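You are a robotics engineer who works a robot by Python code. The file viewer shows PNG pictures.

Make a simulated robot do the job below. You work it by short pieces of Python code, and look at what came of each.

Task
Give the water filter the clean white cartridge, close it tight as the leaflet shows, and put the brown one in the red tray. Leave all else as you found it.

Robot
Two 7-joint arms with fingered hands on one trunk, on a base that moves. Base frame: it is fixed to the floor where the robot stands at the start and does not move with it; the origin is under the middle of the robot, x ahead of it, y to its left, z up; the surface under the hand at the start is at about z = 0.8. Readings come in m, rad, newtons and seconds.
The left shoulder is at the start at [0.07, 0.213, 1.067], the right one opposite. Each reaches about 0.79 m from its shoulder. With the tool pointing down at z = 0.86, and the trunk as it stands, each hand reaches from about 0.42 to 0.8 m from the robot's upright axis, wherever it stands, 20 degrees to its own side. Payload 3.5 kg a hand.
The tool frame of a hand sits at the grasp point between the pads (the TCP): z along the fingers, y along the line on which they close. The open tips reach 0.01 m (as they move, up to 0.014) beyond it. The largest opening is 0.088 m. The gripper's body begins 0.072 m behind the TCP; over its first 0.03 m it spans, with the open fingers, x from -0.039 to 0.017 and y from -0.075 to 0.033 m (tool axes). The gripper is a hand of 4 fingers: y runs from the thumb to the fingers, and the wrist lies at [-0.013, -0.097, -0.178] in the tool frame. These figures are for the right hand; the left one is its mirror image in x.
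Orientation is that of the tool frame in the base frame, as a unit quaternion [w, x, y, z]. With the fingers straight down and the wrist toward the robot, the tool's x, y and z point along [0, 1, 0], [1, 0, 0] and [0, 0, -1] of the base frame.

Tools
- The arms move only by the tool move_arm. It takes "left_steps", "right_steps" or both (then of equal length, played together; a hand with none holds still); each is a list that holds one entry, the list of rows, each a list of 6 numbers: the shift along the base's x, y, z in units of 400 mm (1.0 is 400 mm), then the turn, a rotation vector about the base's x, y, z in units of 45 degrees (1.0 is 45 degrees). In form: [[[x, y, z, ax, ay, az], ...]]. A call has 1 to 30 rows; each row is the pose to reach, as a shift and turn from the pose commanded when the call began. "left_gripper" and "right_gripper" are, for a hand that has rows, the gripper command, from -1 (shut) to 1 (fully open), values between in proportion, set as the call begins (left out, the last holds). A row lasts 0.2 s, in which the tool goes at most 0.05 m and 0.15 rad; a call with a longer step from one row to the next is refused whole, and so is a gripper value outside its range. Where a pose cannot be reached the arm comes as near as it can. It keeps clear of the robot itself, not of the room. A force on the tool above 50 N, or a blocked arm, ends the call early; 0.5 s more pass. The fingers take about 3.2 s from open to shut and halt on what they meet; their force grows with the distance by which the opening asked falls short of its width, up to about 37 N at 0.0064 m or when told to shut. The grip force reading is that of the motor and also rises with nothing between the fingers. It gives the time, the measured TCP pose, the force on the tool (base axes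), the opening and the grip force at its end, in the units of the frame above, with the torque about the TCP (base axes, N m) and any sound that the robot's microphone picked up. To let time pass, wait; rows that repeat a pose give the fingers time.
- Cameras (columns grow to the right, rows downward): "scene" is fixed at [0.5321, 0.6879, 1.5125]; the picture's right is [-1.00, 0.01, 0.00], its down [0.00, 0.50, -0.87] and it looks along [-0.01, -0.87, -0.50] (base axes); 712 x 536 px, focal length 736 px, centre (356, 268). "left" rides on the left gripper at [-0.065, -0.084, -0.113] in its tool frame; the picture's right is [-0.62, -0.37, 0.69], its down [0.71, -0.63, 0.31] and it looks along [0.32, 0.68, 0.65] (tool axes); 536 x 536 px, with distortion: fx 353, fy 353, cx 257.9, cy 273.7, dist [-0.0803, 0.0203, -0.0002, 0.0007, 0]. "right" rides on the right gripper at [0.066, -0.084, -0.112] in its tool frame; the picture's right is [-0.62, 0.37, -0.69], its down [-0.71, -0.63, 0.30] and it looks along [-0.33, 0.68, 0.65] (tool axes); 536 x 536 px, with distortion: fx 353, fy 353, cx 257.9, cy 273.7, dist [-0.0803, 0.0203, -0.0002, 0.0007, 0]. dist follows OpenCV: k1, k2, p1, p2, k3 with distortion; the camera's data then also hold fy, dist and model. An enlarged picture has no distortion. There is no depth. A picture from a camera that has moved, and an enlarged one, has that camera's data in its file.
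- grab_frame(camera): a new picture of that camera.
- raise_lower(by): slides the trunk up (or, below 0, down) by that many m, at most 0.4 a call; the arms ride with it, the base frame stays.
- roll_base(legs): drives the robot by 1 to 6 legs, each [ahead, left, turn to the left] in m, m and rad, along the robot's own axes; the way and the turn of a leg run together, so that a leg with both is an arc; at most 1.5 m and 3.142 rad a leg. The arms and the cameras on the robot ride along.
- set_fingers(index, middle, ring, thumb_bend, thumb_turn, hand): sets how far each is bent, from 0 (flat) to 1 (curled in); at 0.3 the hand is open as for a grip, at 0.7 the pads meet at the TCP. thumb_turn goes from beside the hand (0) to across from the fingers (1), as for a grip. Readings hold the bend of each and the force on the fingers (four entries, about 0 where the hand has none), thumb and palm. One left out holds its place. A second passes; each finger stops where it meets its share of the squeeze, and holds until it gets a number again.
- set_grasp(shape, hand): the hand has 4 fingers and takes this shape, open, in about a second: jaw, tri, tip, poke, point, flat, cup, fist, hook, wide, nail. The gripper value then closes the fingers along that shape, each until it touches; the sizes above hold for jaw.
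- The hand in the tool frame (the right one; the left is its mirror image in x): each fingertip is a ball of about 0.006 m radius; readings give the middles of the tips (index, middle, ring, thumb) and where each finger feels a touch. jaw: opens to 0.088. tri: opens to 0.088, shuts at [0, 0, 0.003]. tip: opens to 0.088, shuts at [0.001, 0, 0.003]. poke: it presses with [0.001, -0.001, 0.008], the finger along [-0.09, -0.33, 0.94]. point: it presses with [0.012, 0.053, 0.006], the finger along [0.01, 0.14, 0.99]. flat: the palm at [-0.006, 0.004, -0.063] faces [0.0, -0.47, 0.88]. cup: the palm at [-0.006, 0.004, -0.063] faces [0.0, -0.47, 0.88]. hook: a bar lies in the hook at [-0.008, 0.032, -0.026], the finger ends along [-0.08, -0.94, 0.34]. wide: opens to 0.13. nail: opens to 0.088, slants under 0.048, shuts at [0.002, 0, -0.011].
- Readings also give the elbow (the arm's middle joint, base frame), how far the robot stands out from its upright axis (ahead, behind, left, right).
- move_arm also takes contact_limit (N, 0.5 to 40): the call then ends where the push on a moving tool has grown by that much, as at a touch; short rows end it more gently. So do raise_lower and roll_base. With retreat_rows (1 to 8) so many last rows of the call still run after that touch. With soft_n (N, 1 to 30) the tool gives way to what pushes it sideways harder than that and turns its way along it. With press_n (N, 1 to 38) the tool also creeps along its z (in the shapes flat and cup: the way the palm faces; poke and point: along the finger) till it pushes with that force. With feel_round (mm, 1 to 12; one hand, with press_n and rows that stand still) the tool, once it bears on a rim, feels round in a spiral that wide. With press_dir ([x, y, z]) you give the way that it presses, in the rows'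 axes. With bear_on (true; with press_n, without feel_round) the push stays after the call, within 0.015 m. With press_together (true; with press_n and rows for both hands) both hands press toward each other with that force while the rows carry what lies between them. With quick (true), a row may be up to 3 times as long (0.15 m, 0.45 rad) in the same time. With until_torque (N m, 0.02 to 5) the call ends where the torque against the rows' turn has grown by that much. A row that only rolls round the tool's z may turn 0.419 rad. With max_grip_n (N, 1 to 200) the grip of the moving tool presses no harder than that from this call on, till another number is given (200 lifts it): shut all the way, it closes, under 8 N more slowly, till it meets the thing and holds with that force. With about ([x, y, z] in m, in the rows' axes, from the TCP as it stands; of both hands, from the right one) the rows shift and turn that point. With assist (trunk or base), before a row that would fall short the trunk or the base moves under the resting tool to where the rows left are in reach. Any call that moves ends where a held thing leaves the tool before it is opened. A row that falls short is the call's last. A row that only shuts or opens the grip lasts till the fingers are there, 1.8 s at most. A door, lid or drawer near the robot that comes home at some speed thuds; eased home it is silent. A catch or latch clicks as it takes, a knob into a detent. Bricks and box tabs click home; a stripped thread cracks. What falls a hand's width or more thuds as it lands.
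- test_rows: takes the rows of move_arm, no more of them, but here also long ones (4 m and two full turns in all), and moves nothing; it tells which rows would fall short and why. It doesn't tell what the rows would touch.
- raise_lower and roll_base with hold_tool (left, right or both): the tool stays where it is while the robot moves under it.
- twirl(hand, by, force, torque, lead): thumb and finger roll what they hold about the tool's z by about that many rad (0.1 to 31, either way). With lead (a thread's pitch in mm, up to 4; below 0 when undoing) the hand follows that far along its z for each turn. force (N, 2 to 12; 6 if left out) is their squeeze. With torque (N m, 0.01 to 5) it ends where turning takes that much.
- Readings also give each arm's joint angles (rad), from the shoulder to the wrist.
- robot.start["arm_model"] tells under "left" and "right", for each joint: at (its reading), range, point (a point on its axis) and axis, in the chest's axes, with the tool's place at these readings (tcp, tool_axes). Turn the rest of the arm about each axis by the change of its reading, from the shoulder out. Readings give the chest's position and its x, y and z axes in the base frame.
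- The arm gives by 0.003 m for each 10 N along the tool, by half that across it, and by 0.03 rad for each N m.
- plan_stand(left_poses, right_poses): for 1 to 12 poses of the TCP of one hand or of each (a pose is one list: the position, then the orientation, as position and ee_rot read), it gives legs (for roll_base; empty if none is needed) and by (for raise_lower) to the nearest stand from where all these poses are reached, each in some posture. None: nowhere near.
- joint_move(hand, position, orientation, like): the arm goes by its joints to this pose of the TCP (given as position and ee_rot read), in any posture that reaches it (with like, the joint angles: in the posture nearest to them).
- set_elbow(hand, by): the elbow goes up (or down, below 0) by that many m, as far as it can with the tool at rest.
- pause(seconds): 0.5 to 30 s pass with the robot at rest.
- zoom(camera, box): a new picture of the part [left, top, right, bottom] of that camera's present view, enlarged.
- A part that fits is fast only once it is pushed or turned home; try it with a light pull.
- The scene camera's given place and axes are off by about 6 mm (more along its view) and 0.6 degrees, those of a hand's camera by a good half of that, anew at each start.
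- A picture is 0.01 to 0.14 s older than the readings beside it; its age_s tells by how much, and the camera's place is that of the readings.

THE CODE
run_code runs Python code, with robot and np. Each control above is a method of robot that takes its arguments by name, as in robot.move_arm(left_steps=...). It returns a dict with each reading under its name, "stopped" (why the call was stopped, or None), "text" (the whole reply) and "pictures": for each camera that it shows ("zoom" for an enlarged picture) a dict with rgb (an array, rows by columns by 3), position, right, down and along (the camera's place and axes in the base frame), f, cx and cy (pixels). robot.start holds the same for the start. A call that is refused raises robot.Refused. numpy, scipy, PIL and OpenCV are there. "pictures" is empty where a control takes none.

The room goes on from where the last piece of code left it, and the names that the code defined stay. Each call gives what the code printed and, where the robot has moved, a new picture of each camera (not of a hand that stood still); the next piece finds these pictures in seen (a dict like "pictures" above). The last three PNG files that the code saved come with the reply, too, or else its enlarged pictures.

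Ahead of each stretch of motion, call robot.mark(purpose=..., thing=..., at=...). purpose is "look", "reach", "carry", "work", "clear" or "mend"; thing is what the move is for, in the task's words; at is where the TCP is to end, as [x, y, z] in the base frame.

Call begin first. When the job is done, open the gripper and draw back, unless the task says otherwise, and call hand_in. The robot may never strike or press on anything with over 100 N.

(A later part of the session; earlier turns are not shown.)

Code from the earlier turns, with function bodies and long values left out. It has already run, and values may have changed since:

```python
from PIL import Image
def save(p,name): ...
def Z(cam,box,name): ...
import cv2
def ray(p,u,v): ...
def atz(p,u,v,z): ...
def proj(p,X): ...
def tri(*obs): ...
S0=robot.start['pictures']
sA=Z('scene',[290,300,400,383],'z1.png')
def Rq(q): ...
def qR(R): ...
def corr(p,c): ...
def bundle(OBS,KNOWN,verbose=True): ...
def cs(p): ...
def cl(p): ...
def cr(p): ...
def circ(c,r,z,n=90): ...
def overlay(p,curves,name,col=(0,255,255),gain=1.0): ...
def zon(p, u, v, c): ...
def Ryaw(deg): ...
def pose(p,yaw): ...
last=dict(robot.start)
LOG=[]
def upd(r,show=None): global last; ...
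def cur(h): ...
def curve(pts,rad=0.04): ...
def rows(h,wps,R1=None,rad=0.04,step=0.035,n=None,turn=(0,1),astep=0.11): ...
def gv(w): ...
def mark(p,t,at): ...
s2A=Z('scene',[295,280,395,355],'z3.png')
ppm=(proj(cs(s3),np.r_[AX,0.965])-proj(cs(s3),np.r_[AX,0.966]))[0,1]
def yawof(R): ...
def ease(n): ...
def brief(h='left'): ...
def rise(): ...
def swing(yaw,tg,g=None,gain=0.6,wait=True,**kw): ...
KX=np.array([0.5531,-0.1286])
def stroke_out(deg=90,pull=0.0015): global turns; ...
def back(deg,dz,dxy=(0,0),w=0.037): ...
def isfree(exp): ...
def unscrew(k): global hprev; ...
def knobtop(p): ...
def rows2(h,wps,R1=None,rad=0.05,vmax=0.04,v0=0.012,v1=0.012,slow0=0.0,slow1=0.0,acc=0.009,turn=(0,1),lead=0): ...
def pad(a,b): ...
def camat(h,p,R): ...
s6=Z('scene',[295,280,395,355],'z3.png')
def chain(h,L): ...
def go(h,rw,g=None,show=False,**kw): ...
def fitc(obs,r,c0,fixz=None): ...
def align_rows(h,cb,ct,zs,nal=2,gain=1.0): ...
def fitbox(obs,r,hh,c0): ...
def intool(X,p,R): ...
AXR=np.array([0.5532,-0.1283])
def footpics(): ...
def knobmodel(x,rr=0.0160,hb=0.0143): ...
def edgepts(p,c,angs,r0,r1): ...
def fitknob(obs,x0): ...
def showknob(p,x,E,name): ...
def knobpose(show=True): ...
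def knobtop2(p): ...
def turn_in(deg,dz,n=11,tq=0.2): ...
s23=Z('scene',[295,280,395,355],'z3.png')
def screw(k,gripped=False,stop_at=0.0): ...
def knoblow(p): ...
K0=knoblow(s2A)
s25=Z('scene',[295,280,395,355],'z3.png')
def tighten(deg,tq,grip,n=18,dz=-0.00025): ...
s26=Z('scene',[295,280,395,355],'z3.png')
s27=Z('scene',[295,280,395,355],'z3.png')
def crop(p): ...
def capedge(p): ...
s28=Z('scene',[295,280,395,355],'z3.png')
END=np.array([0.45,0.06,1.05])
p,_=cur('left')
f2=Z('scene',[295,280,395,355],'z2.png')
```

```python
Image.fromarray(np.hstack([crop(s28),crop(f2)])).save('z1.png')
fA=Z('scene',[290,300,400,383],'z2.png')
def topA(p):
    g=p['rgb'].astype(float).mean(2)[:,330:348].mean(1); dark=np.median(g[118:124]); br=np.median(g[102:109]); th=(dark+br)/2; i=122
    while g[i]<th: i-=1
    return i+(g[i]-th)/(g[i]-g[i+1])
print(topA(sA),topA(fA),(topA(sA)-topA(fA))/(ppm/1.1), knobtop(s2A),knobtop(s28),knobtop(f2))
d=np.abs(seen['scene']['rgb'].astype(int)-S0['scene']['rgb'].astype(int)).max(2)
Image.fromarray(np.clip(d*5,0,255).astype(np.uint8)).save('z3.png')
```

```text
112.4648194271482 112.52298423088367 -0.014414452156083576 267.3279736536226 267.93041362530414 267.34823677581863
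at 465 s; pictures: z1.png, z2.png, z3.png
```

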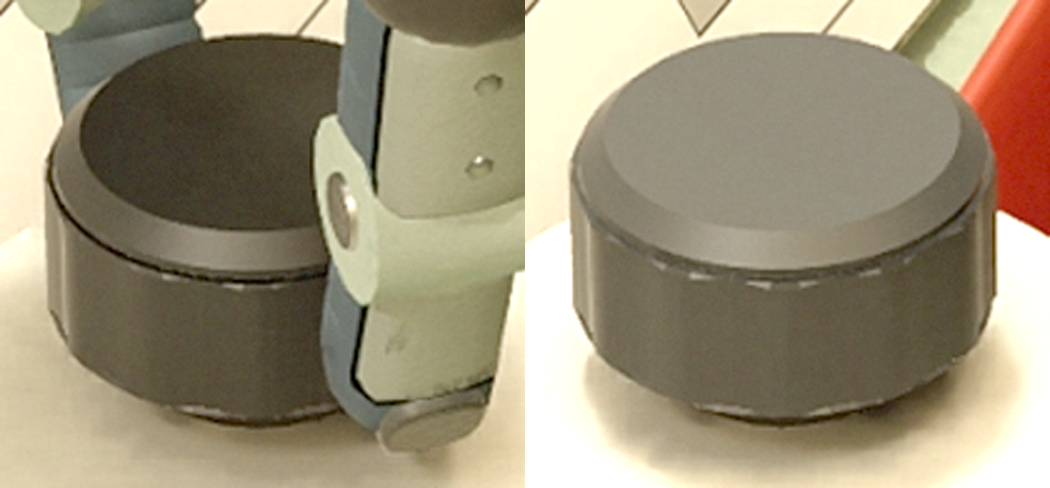

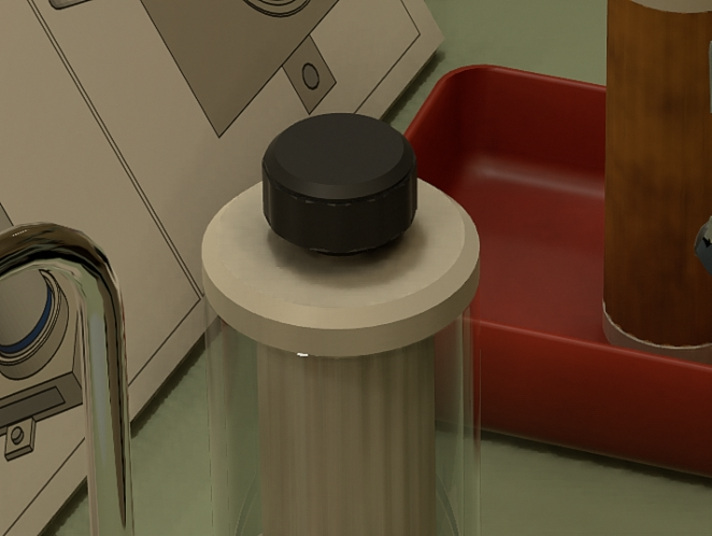

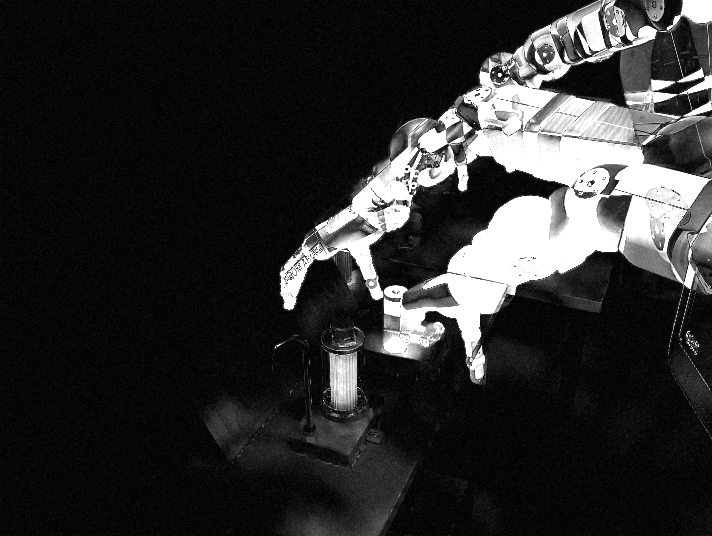

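Request:
hand_in()

```text
Handed in.
```

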